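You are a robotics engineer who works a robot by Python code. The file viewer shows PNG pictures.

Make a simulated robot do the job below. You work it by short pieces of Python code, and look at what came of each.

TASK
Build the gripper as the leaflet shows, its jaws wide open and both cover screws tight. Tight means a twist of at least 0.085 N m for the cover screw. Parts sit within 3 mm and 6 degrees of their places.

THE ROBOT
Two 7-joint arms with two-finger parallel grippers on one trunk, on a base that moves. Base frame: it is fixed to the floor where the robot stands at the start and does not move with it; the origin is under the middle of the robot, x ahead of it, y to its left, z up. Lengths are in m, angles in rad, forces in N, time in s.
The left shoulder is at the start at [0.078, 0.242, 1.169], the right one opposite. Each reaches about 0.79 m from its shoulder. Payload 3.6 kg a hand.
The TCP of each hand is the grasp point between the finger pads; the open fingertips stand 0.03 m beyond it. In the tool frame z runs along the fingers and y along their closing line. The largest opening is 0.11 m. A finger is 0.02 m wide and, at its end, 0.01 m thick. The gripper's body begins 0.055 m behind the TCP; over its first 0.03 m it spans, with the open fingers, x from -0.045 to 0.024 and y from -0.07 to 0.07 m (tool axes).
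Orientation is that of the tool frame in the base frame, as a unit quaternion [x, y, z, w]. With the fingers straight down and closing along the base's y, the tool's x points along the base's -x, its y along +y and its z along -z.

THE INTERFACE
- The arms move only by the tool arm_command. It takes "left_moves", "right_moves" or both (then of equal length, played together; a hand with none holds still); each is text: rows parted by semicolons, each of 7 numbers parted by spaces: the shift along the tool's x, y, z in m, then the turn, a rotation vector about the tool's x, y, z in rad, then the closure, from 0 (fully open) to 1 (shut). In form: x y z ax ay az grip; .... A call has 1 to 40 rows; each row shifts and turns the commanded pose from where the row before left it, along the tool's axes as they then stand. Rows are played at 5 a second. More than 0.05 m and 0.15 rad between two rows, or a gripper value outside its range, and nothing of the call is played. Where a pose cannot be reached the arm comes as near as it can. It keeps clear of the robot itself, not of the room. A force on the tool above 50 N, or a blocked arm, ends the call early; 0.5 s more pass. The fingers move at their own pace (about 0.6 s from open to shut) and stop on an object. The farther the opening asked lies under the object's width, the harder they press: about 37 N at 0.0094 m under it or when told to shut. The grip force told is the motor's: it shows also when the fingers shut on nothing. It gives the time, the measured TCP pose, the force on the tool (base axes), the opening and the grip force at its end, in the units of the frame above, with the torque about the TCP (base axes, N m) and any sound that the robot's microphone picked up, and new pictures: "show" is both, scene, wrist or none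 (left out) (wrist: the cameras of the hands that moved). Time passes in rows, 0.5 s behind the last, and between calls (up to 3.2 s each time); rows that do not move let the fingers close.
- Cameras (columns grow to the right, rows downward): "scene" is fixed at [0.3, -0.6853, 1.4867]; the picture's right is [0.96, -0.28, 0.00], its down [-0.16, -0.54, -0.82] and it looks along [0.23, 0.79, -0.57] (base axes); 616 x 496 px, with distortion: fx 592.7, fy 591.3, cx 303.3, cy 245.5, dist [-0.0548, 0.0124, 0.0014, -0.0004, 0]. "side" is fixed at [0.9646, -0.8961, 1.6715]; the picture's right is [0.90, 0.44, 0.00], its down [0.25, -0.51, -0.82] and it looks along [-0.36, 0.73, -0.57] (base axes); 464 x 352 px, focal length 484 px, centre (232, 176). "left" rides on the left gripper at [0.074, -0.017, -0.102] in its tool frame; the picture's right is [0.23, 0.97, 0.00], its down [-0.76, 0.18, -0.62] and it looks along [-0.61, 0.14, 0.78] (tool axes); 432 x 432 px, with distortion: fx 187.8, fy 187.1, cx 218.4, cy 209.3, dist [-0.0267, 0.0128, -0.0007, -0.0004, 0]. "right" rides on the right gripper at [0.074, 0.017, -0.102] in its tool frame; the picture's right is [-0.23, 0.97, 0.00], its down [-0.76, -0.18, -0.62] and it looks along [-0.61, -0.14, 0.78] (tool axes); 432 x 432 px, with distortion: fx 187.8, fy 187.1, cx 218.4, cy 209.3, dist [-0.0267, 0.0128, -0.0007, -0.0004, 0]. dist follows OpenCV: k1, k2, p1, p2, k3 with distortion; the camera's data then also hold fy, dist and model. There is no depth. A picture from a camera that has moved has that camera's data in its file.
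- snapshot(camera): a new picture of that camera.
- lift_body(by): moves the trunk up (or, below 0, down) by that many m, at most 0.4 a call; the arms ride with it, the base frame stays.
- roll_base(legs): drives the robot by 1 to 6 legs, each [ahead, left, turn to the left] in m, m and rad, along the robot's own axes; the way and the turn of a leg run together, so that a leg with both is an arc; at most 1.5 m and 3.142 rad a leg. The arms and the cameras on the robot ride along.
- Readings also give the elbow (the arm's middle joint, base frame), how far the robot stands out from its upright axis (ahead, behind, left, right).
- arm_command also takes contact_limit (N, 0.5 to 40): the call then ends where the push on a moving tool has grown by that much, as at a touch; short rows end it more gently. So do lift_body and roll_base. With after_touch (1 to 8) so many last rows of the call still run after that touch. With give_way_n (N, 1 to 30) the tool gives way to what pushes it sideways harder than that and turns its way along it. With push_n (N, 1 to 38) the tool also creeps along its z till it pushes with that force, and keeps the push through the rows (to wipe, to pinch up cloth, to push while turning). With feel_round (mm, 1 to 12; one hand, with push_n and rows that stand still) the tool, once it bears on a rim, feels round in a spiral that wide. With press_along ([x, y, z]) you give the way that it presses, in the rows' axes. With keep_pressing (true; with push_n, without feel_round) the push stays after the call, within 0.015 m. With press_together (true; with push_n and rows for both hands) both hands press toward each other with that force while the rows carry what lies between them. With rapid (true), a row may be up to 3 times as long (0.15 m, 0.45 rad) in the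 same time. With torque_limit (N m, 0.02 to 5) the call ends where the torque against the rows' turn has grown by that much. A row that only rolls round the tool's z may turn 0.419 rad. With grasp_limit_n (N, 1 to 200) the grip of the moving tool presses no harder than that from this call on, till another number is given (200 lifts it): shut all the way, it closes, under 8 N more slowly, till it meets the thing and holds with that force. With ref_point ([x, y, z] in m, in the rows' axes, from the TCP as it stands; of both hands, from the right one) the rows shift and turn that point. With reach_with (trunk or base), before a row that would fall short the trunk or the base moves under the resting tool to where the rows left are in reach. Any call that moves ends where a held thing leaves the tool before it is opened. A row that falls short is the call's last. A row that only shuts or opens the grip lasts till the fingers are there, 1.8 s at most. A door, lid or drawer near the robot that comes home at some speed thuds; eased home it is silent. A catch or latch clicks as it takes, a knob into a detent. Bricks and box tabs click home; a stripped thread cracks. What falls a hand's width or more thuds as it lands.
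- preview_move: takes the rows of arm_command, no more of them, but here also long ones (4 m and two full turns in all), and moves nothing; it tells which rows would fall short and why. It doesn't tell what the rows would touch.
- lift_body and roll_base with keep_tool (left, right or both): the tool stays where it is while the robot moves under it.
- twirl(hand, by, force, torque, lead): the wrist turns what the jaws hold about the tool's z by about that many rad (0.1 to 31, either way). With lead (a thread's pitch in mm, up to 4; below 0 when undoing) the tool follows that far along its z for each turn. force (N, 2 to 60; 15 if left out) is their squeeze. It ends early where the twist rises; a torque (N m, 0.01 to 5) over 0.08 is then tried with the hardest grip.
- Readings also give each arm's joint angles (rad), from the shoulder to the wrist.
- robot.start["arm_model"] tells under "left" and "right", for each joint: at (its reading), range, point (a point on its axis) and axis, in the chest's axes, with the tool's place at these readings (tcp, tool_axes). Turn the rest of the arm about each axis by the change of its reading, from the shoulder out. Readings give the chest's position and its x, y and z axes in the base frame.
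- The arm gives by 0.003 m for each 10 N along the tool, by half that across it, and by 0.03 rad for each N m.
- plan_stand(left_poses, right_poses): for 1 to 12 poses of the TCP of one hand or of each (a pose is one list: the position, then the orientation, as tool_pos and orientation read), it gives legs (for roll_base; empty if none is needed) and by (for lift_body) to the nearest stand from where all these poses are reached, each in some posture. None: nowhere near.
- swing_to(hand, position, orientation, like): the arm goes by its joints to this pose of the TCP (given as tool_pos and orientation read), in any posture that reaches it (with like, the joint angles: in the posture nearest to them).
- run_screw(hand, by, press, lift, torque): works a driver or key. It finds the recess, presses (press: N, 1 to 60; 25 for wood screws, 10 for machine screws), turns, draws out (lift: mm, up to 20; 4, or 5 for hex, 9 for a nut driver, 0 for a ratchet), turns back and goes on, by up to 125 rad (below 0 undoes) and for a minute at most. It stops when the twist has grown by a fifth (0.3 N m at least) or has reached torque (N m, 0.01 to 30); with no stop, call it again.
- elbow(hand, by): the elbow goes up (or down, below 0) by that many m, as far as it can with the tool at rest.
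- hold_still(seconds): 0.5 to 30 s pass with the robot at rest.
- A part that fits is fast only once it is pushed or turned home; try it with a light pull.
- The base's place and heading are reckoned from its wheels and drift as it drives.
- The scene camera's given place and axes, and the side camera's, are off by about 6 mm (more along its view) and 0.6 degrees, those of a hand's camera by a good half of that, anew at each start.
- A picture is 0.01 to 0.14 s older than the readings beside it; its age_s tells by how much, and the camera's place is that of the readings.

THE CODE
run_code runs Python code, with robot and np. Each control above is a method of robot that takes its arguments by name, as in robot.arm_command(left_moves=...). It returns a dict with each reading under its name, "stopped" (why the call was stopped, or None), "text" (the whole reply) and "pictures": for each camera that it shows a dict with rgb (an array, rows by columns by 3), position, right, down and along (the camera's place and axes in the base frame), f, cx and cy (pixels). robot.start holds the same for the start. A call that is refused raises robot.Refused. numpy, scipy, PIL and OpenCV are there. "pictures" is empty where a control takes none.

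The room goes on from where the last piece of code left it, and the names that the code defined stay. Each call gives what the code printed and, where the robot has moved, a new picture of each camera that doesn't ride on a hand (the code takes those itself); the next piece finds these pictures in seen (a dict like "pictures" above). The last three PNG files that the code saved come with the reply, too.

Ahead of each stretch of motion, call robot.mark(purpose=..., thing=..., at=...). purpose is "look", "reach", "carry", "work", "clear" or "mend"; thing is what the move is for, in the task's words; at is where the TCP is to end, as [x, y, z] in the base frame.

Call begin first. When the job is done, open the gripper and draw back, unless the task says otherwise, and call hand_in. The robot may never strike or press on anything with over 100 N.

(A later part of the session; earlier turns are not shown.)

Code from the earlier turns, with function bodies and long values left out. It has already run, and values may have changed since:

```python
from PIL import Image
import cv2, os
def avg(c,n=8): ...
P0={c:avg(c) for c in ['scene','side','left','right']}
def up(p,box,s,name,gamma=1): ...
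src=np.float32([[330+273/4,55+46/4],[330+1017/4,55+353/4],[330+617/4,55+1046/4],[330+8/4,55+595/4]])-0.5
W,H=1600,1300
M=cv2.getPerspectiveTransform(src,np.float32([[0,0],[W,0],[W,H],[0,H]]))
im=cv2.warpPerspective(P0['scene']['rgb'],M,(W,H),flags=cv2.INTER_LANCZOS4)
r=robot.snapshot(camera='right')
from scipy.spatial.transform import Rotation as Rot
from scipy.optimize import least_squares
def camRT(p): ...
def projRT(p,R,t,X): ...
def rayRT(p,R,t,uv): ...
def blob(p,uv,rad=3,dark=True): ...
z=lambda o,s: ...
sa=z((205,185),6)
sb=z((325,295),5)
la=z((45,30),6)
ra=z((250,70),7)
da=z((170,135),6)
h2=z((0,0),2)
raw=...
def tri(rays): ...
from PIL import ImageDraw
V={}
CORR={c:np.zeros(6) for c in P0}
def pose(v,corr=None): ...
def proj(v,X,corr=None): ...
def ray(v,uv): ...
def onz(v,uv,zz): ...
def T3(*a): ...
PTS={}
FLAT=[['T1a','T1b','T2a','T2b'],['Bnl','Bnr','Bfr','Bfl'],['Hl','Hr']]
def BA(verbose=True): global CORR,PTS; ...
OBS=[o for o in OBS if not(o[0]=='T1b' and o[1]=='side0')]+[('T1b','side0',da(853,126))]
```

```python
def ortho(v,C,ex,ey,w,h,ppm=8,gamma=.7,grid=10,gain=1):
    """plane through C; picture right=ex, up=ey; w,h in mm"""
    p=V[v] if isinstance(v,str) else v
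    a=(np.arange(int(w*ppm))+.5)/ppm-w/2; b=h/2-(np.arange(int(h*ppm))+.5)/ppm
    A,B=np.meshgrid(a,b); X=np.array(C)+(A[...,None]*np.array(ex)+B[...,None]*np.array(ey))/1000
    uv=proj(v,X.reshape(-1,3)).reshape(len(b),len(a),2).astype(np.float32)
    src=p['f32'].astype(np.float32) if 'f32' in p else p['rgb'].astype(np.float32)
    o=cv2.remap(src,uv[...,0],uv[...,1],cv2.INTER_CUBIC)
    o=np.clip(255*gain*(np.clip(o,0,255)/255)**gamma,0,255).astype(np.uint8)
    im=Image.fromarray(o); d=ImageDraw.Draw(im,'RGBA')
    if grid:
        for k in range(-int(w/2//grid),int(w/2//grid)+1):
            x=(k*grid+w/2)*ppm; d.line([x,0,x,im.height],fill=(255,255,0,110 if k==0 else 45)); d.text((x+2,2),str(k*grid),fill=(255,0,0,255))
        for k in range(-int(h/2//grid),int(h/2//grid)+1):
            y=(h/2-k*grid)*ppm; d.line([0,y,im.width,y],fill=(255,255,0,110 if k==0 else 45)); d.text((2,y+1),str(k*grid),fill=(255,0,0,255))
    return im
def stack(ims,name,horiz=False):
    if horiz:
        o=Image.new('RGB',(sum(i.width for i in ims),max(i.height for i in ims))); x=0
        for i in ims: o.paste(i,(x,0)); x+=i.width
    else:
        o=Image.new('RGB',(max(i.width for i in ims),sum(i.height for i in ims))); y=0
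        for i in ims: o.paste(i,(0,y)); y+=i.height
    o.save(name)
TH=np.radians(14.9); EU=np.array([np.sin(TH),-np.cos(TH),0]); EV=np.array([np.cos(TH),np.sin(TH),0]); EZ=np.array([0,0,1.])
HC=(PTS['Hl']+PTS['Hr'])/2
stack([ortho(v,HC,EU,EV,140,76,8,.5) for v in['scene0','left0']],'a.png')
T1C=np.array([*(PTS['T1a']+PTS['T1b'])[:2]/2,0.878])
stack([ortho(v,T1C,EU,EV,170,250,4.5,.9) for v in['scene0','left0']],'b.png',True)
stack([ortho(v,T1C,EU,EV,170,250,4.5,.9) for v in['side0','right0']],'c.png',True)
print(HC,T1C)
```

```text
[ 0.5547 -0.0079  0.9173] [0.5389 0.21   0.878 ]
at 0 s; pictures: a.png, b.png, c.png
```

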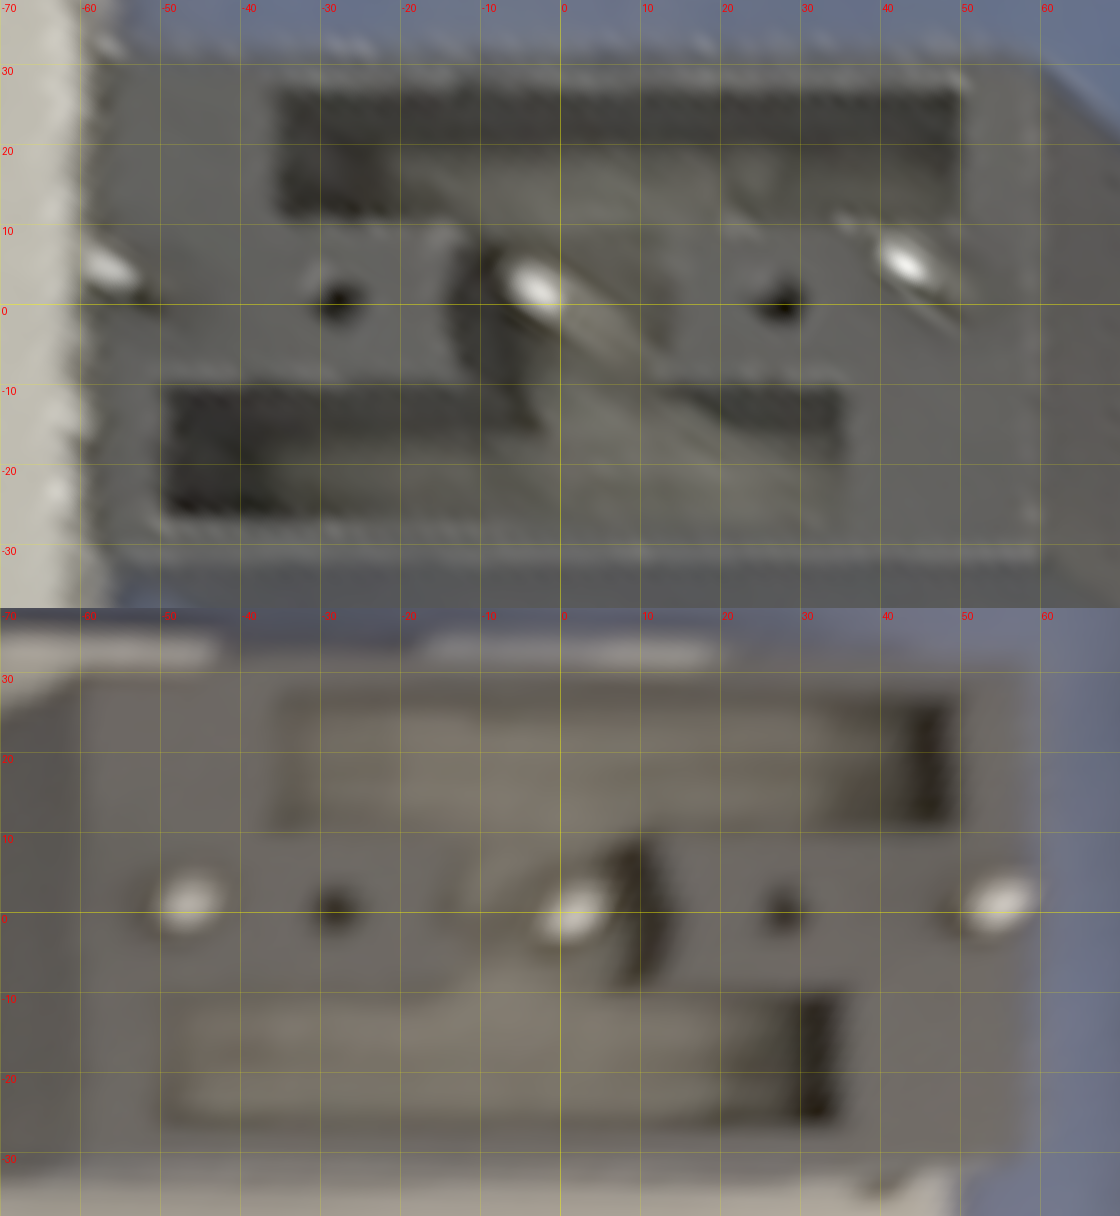

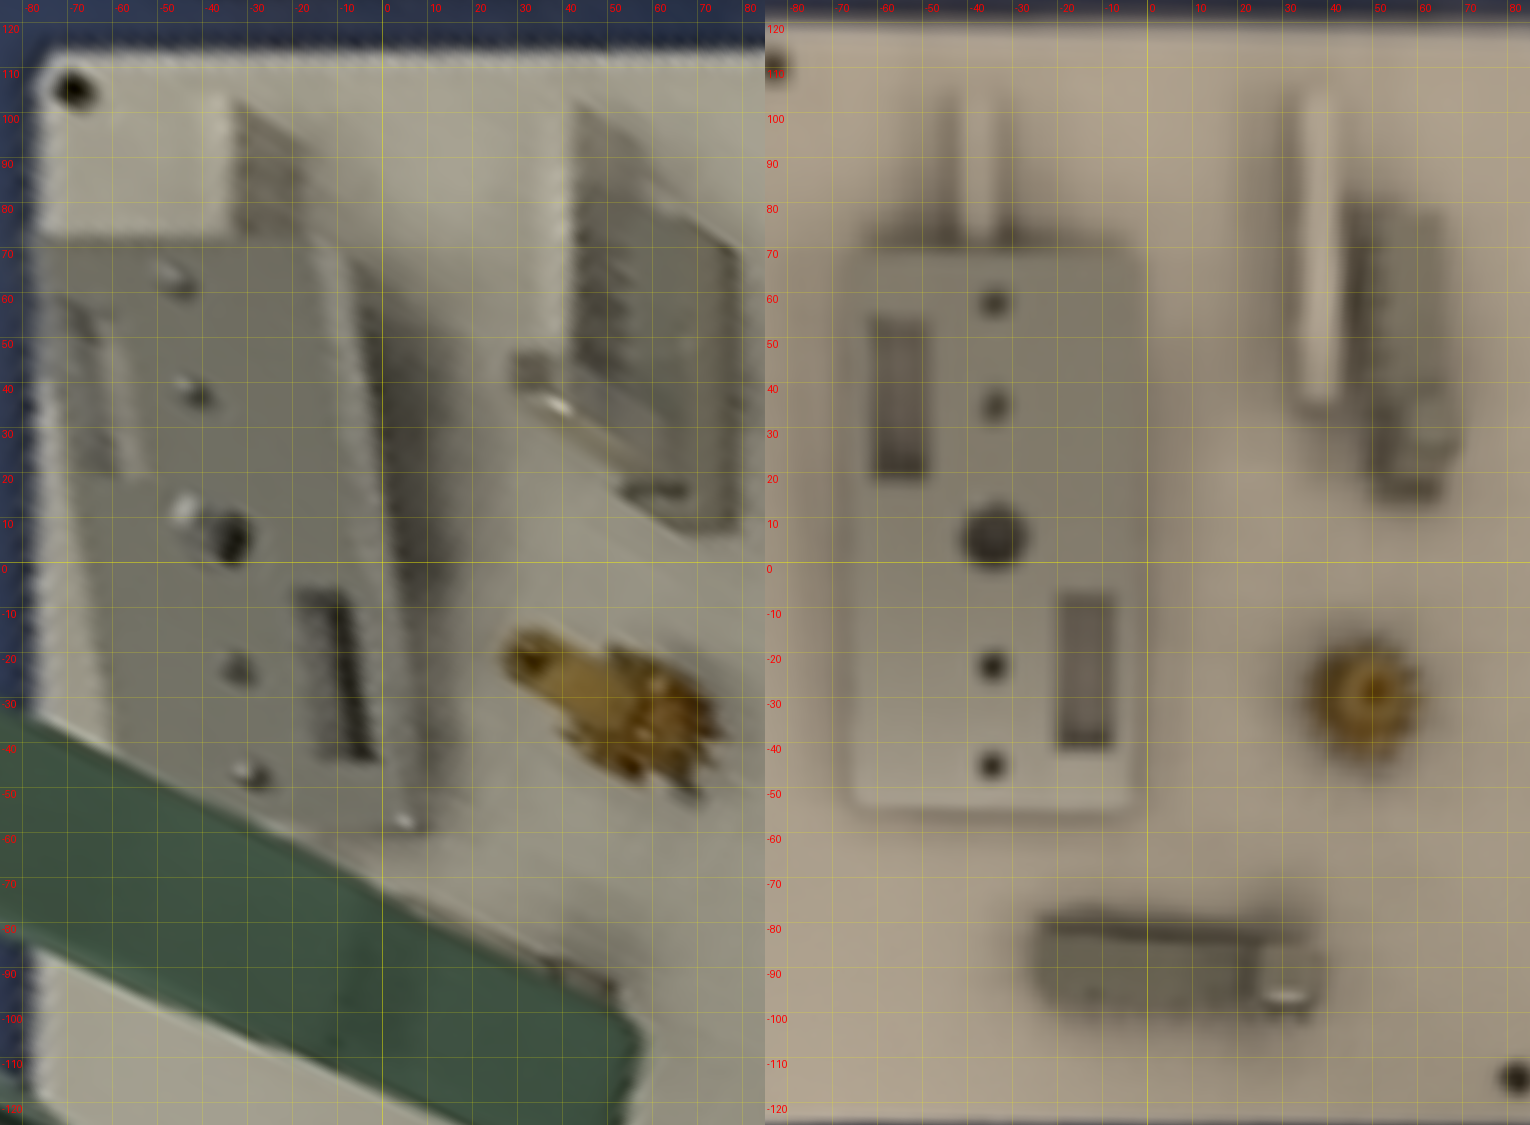

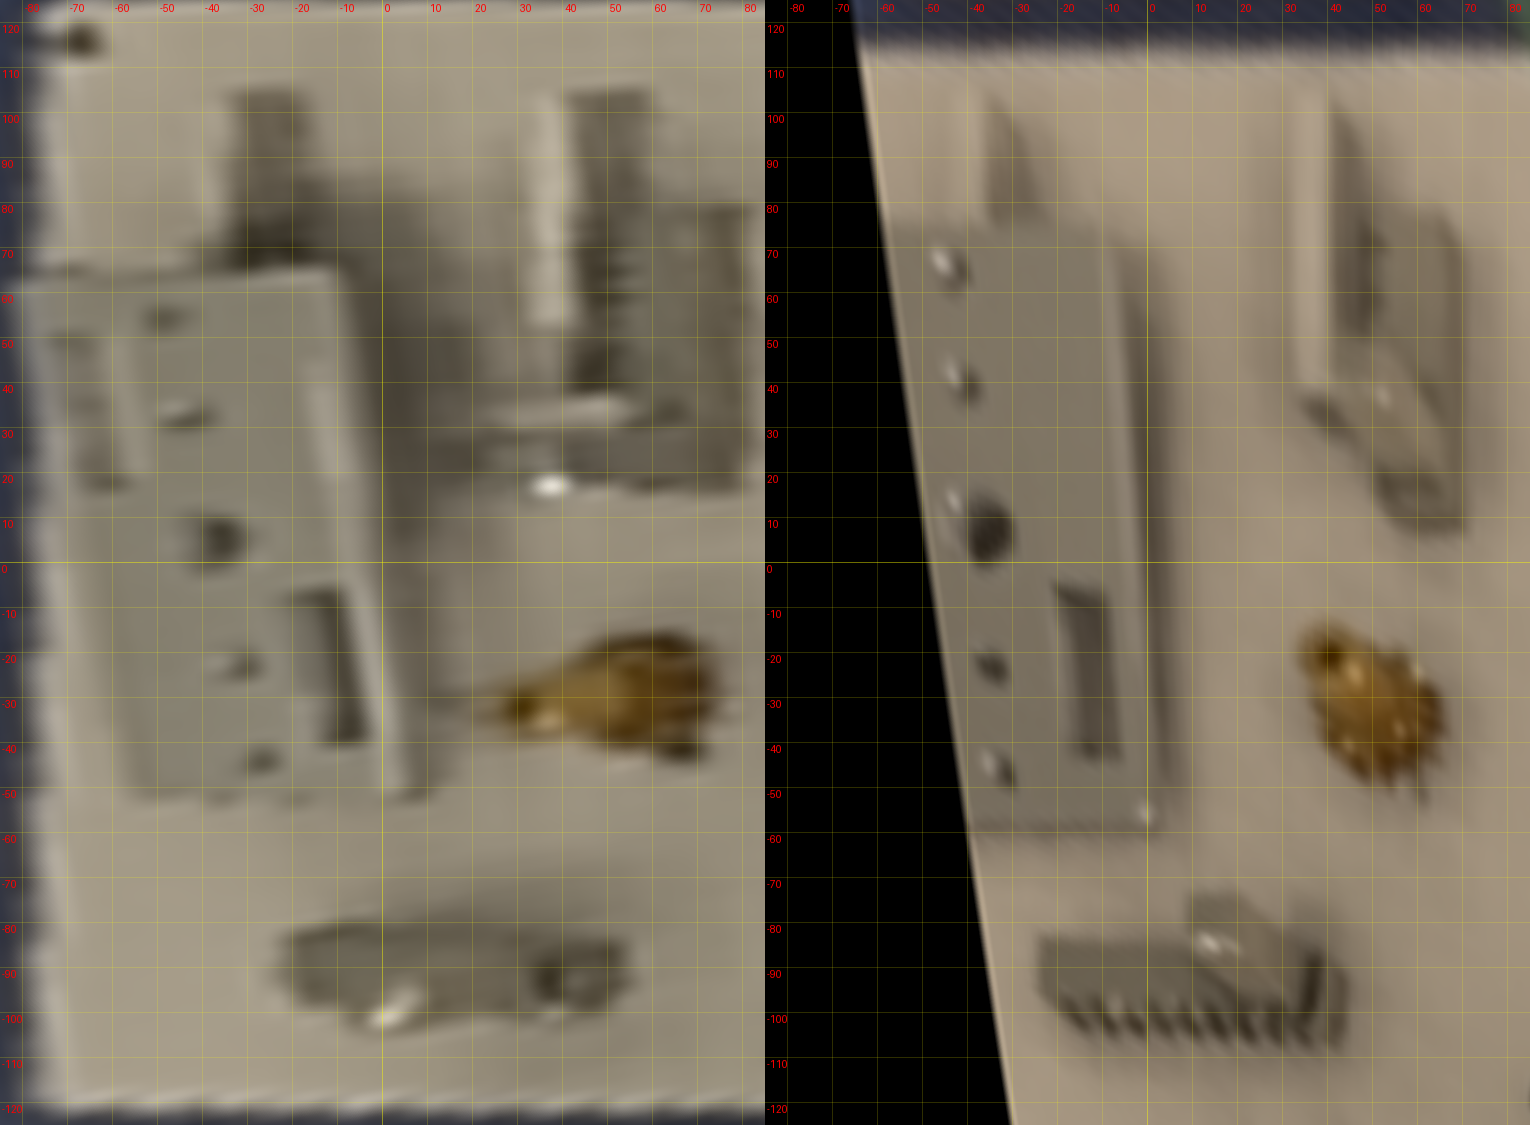

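```python
from scipy.spatial.transform import Slerp
ST=dict(robot.start)
def Ry(deg):  # fingers down, yawed
    return Rot.from_euler('z',deg,degrees=True)*Rot.from_quat([0,1,0,0])
def cur(h): return np.array(ST[h+'_tool_pos'],float),Rot.from_quat(ST[h+'_orientation'])
GR={'left':0.,'right':0.}
def G(gap): return float(np.clip(1-gap/0.11,0,1))
def rows_from(poses,p,R):
    out=[]
    for q,S,g in poses:
        d=R.inv().apply(q-p); w=(R.inv()*S).as_rotvec()
        out.append(' '.join('%.6f'%x for x in [*d,*w])+' %.4f'%g); p,R=q,S
    return '; '.join(out)
def plan(h,wps,vmax=0.04,wmax=0.13,rnd=0.03,start=None,nmin=2):
    """smooth path through (pos,R,grip) waypoints, corners rounded"""
    p,R=start or cur(h); W=[(p,R,GR[h])]+[(np.array(a,float),b,c) for a,b,c in wps]
    rv=[np.zeros(3)]
    L=[0]
    for a,b in zip(W,W[1:]): L.append(L[-1]+max(np.linalg.norm(b[0]-a[0])/vmax,(a[1].inv()*b[1]).magnitude()/wmax,1e-3))
    L=np.array(L); sl=Slerp(L,Rot.concatenate([w[1] for w in W]))
    N=2001; s=np.linspace(0,L[-1],N)
    Pp=np.array([np.interp(s,L,[w[0][i] for w in W]) for i in range(3)]).T
    Q=sl(s).as_quat()
    for i in range(1,N):
        if Q[i]@Q[i-1]<0: Q[i]*=-1
    g=np.interp(s,L,[w[2] for w in W]); A=np.c_[Pp,Q]; B=A.copy()
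    for k in range(1,len(W)-1):
        r=min(rnd/vmax,(L[k]-L[k-1])*.5,(L[k+1]-L[k])*.5)
        i0,i1,i2=[int(round(x/L[-1]*(N-1))) for x in(L[k]-r,L[k],L[k]+r)]
        t=np.linspace(0,1,i2-i0+1)[:,None]; B[i0:i2+1]=(1-t)**2*A[i0]+2*t*(1-t)*A[i1]+t*t*A[i2]
    n=max(nmin,int(np.ceil(L[-1]+2))); ta=min(2.,n/2)/n
    t=np.arange(1,n+1)/n; vm=1/(1-ta)
    e=np.where(t<ta,vm*t*t/(2*ta),np.where(t>1-ta,1-vm*(1-t)**2/(2*ta),vm*(t-ta/2)))
    idx=np.round(e*(N-1)).astype(int)
    return [(B[i,:3],Rot.from_quat(B[i,3:]),g[i]) for i in idx],p,R
def show(r,h):
    R=Rot.from_quat(r[h+'_orientation']); M=R.as_matrix()
    yaw=np.degrees(np.arctan2(-M[1,0],-M[0,0]))
    print(h,'t',r['time_s'],'pos',r[h+'_tool_pos'],'yaw %.2f'%yaw,'zax',M[:,2],'F',r[h+'_contact_force'],'T',r[h+'_torque'],'gap',r[h+'_finger_gap'],'gf',r[h+'_gripper_force'],'stopped:',r['stopped'])
    known=('time_s','left_','right_','trunk','robot x','stands','chest')
    ex=[l for l in r['text'].split('\n') if not l.startswith(known)]
    if ex: print('   ',ex)
def upd(r,h=None):
    ST.update({k:v for k,v in r.items() if k!='pictures'})
    if h: show(r,h)
    return r
def play(h,poses,p,R,**kw):
    r=robot.arm_command(**{h+'_moves':rows_from(poses,p,R)},**kw); GR[h]=poses[-1][2]
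    return upd(r,h)
def go(h,wps,vmax=0.04,wmax=0.13,rnd=0.03,still=0,**kw):
    poses,p,R=plan(h,wps,vmax,wmax,rnd); poses+= [poses[-1]]*still
    return play(h,poses,p,R,**kw)
def prev(h,wps,**kw):
    poses,p,R=plan(h,wps,**kw); r=robot.preview_move(**{h+'_moves':rows_from(poses,p,R)}); print(len(poses),r['text'])
def shot(name,c,n=6):
    q=avg(c,n); q['cam']=c
    if c in('left','right'): q['tcp']=cur(c); q['gap']=ST[c+'_finger_gap']
    V[name]=q; return q
for c in('left','right'): V[c+'0']['tcp']=cur(c); V[c+'0']['gap']=0.11
pA=T1C+0.031*EU-0.090*EV; print(pA)
prev('left',[([pA[0],pA[1],0.97],Ry(-77),G(.04)),([pA[0],pA[1],0.912],Ry(-77),G(.04)),([pA[0],pA[1],1.0],Ry(-77),G(.04)),(HC+.04*EU+.02*EV+[0,0,.08],Ry(-75),G(.04)),(HC+.04*EU+.02*EV+[0,0,.03],Ry(-75),G(.04))])
```

```text
[0.4599 0.1569 0.878 ]
24 every row is in reach
at 0 s; pictures: scene, side
```

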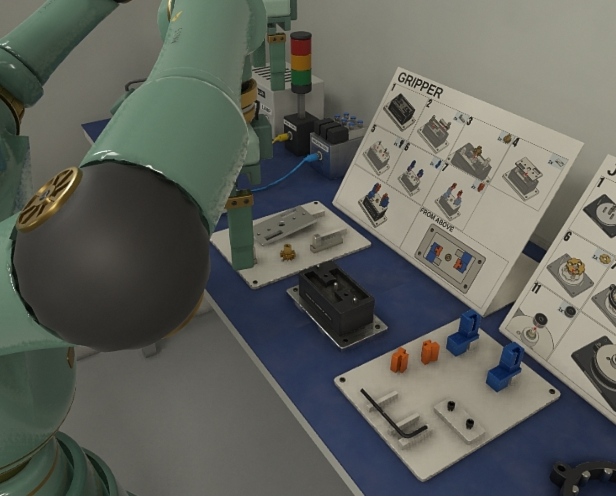

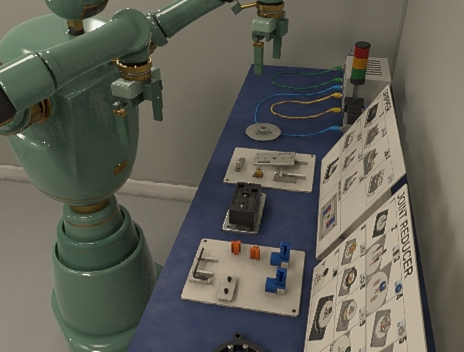

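```python
robot.mark(purpose='reach',thing='first rack',at=[0.460,0.157,0.912])
go('left',[([0.478,0.177,1.04],Ry(-50),G(.08))]); shot('L1','left')
go('left',[([pA[0],pA[1],0.96],Ry(-77),G(.05))]); shot('L2','left')
print(ST['left_joint angles'],ST['chest position'])
up(V['L1'],(0,0,432,300),3,'a.png',.8); up(V['L2'],(0,0,432,300),3,'b.png',.8)
for v in['left0','L1','L2']:
    p,R=V[v]['tcp']; Rc,t=camRT(V[v]); print(R.inv().apply(t-p),(R.as_matrix().T@Rc).T.ravel())
```

```text
left t 2.8 pos [0.4779, 0.1773, 1.0401] yaw -49.80 zax [-0.0018  0.0008 -1.    ] F [-0.3, -0.8, -0.8] T [0.01, 0.0, 0.03] gap 0.0801 gf 0.0 stopped: None
    ["left joints allow a turn about the tool's z of: [4.538, -2.618]"]
left t 4.7 pos [0.4619, 0.1558, 0.9609] yaw -77.25 zax [ 0.0012  0.0016 -1.    ] F [0.7, -0.8, 0.7] T [0.01, 0.02, -0.02] gap 0.0504 gf 0.1 stopped: None
    ["left joints allow a turn about the tool's z of: [4.014, -2.967]"]
[1.552, 0.679, -1.41, 1.916, 2.14, -2.046, 0.56] [0.0585, -0.0002, 1.1723]
[ 0.0736 -0.0193 -0.101 ] [ 0.2286  0.9735 -0.0009 -0.7616  0.1782 -0.623  -0.6064  0.1431  0.7822]
[ 0.0753 -0.0186 -0.1005] [ 0.2275  0.9738 -0.001  -0.7619  0.1774 -0.623  -0.6064  0.1425  0.7822]
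[ 0.072  -0.0176 -0.1016] [ 0.2245  0.9745  0.0013 -0.7632  0.1766 -0.6216 -0.606   0.1385  0.7833]
at 5 s; pictures: scene, side, a.png, b.png
```

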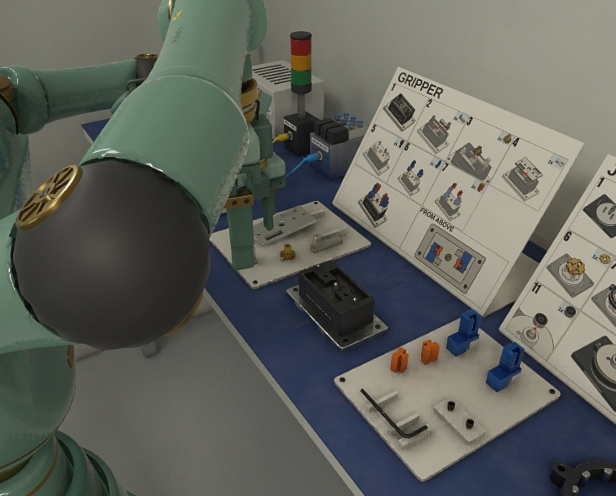

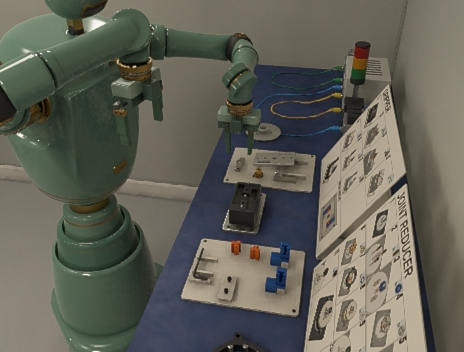

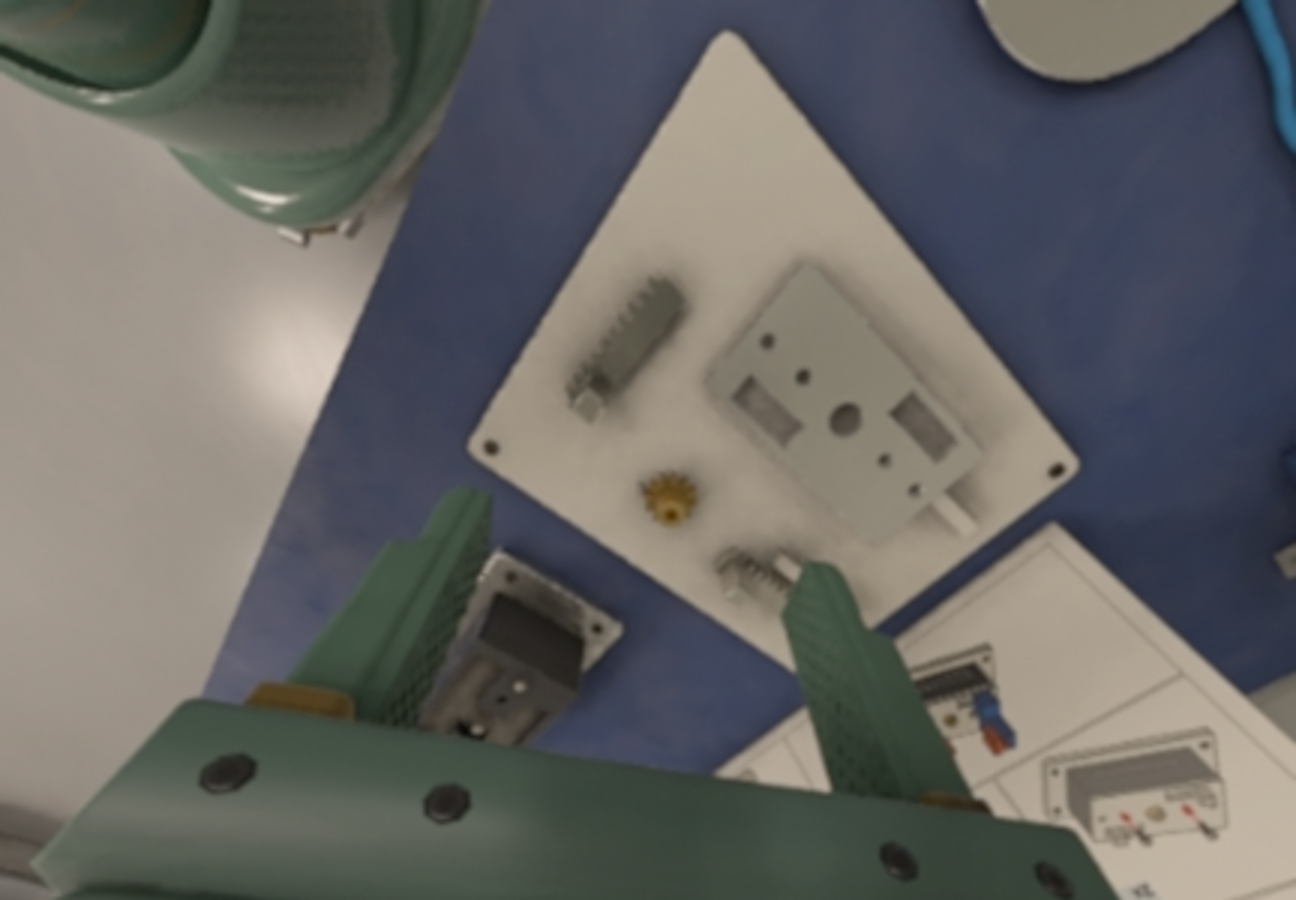

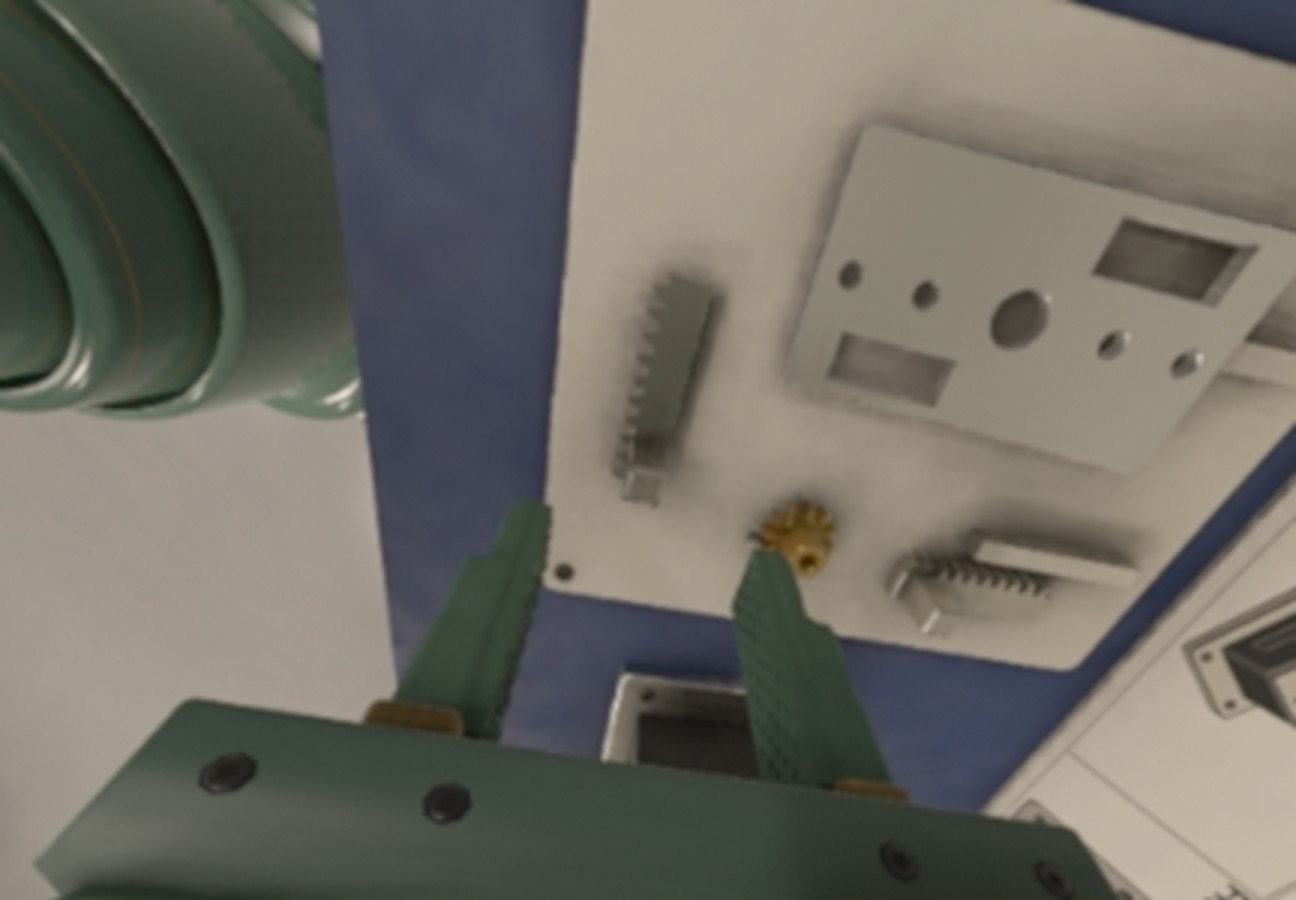

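```python
def crop(v,box,s,gamma=.7,marks=None,lines=None,gain=1):
    p=V[v]; a=np.clip(255*gain*(p['f32']/255)**gamma,0,255).astype(np.float32)
    x0,y0,x1,y1=box
    a=cv2.resize(a[y0:y1,x0:x1],None,fx=s,fy=s,interpolation=cv2.INTER_CUBIC)
    im=Image.fromarray(np.clip(a,0,255).astype(np.uint8)); d=ImageDraw.Draw(im,'RGBA')
    f=lambda uv:((uv[0]+.5-x0)*s,(uv[1]+.5-y0)*s)
    for x in range((x0//10+1)*10,x1,10): X=f((x,0))[0]; d.line([X,0,X,8],fill=(255,0,0,255)); d.text((X+2,2),str(x),fill=(255,0,0,255))
    for y in range((y0//10+1)*10,y1,10): Y=f((0,y))[1]; d.line([0,Y,8,Y],fill=(255,0,0,255)); d.text((2,Y+2),str(y),fill=(255,0,0,255))
    for uv in marks if marks is not None else []:
        X,Y=f(uv); d.line([X-4,Y,X+4,Y],fill=(255,0,0,255)); d.line([X,Y-4,X,Y+4],fill=(255,0,0,255))
    for l in lines or []: d.line([f(u) for u in l],fill=(255,255,0,170))
    return im
def box_edges(lo,hi):
    c=np.array([[x,y,zz] for x in(lo[0],hi[0]) for y in(lo[1],hi[1]) for zz in(lo[2],hi[2])],float)
    return [np.linspace(c[i],c[j],8) for i in range(8) for j in range(i+1,8) if bin(i^j).count('1')==1]
Rn=np.mean([V[v]['tcp'][1].as_matrix().T@camRT(V[v])[0] for v in['left0','L1','L2']],0); U_,S_,V_=np.linalg.svd(Rn); Rn=U_@V_
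MOUNT={'left':(Rn,np.array([.074,-.017,-.102]))}
print(Rn.T)
def fing(v,c='left'):
    g=V[v]['gap']/2
    return [projRT(V[v],*MOUNT[c],e) for s in(1,-1) for e in box_edges([-.01,s*g,-.0],[.01,s*(g+.01),.03])]
stack([crop('left0',(90,148,170,228),8,.5,lines=fing('left0')),crop('left0',(255,180,335,260),8,.5,lines=fing('left0'))],'a.png',True)
stack([crop('L2',(140,155,290,245),10,.5,lines=fing('L2')),],'b.png',True)
stack([crop('L2',(140,155,290,245),10,.5),],'c.png',True)
```

```text
[[ 0.2269  0.9739 -0.0002]
 [-0.7622  0.1774 -0.6225]
 [-0.6063  0.1414  0.7826]]
at 5 s; pictures: a.png, b.png, c.png
```

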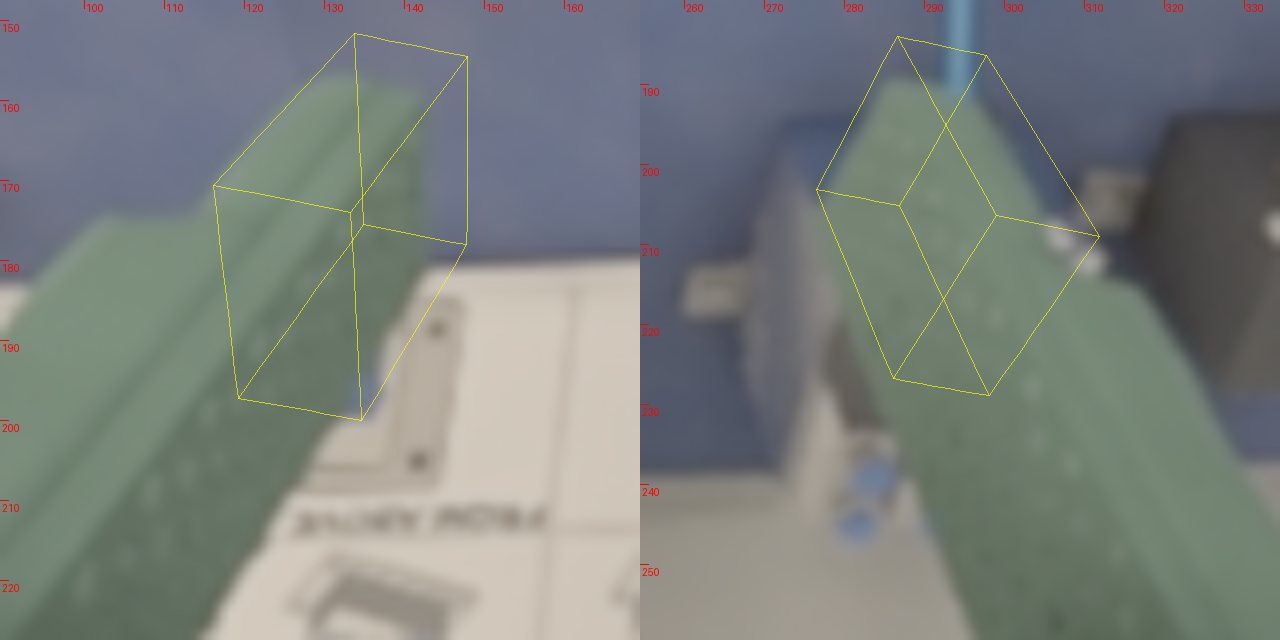

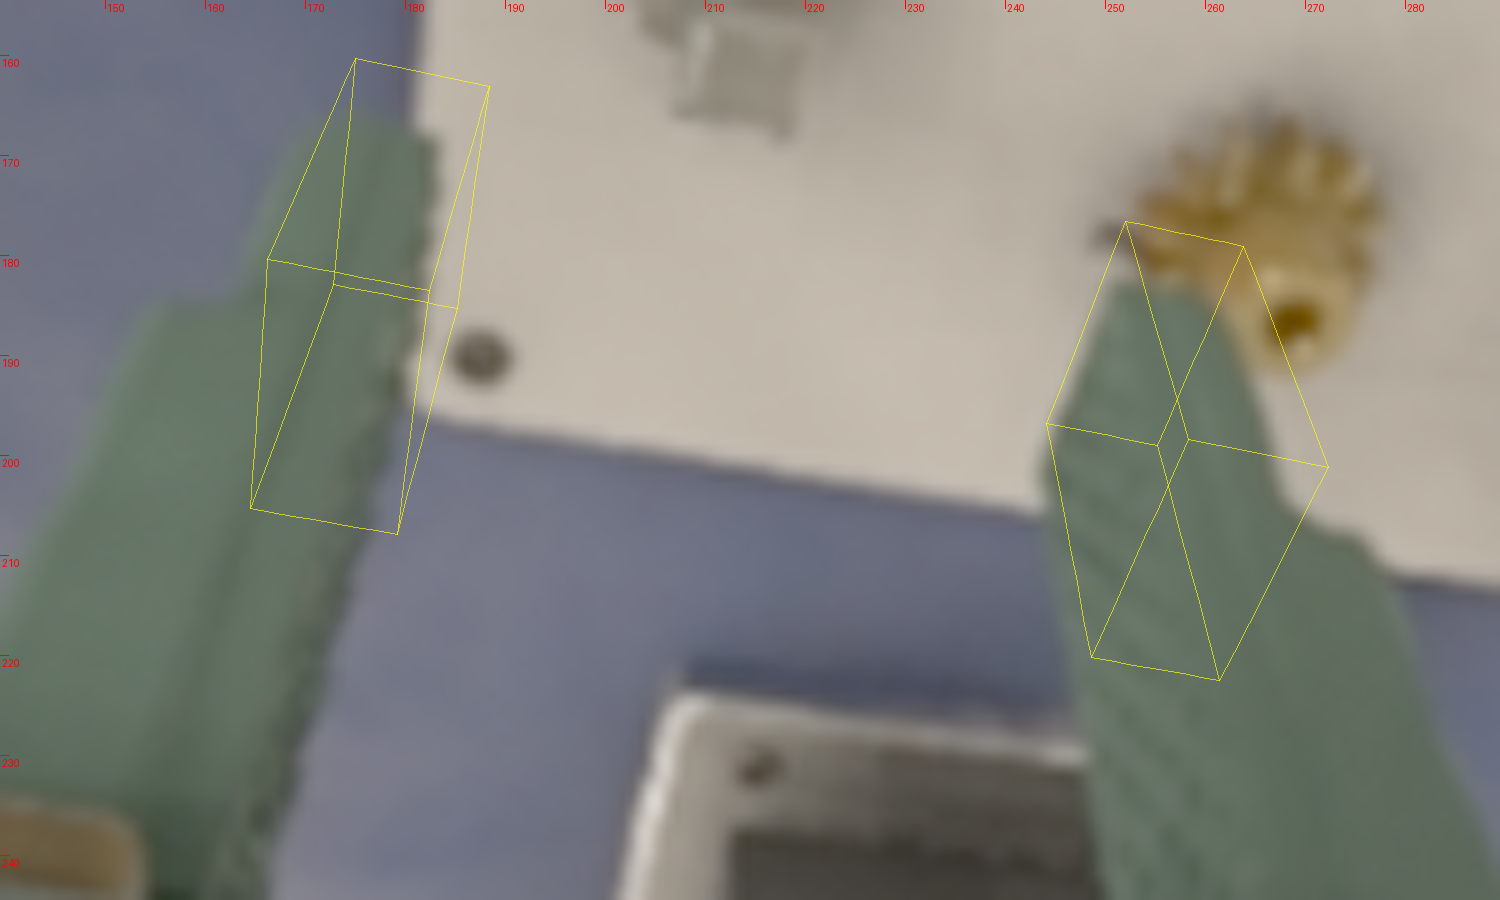

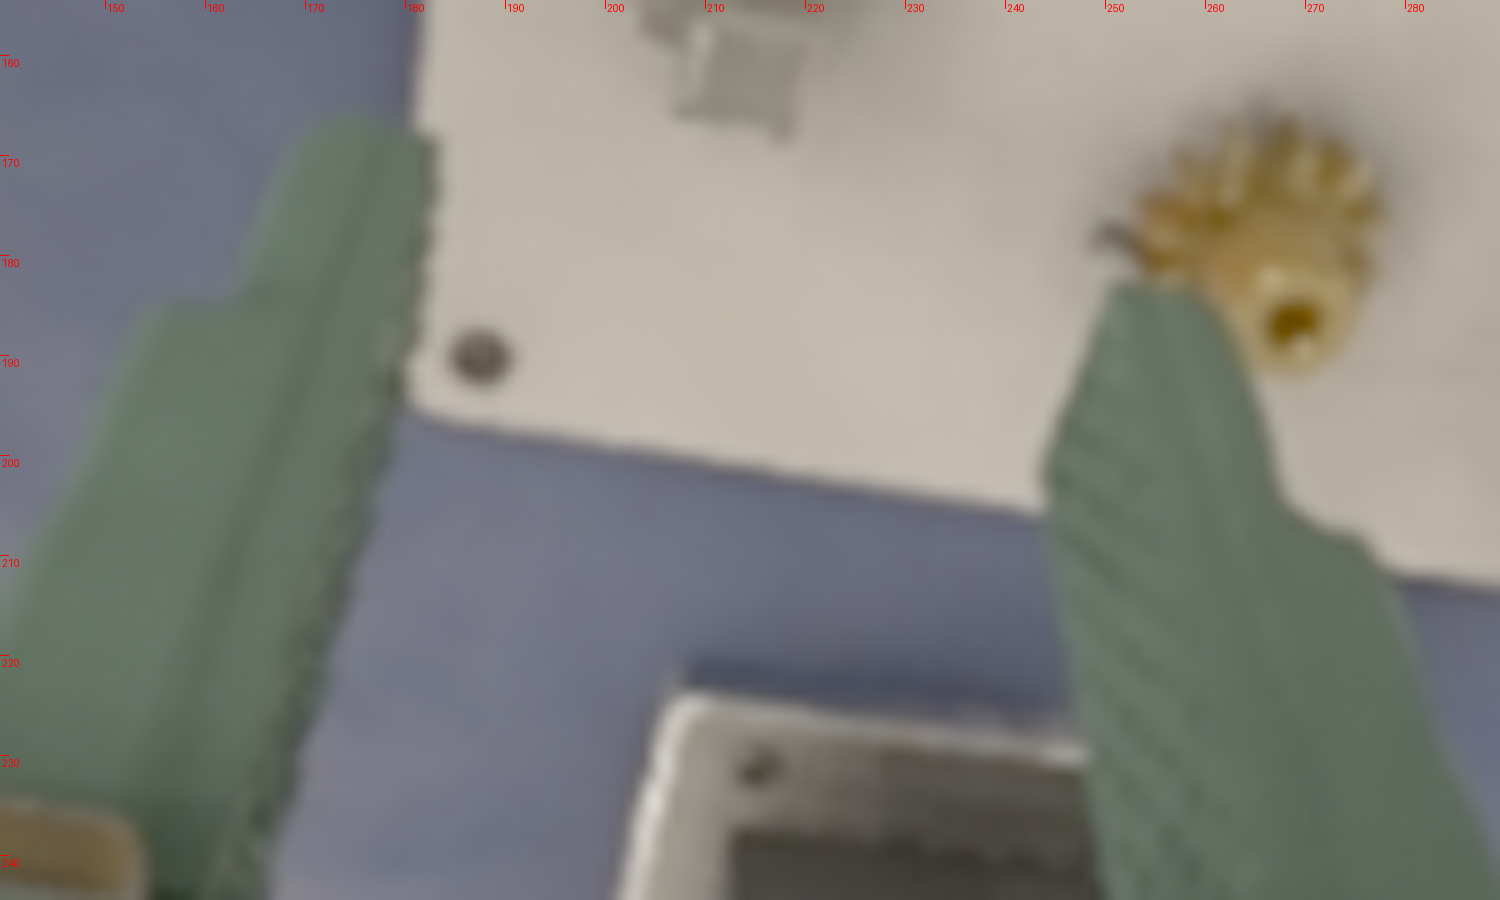

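```python
crop('L2',(255,35,432,165),8,1.0).save('a.png')
crop('L1',(150,80,365,245),7,.8).save('b.png')
stack([crop('L2',(195,82,250,175),12,1.0),crop('left0',(175,50,255,180),9,1.0)],'c.png',True)
```

```text
at 5 s; pictures: a.png, b.png, c.png
```

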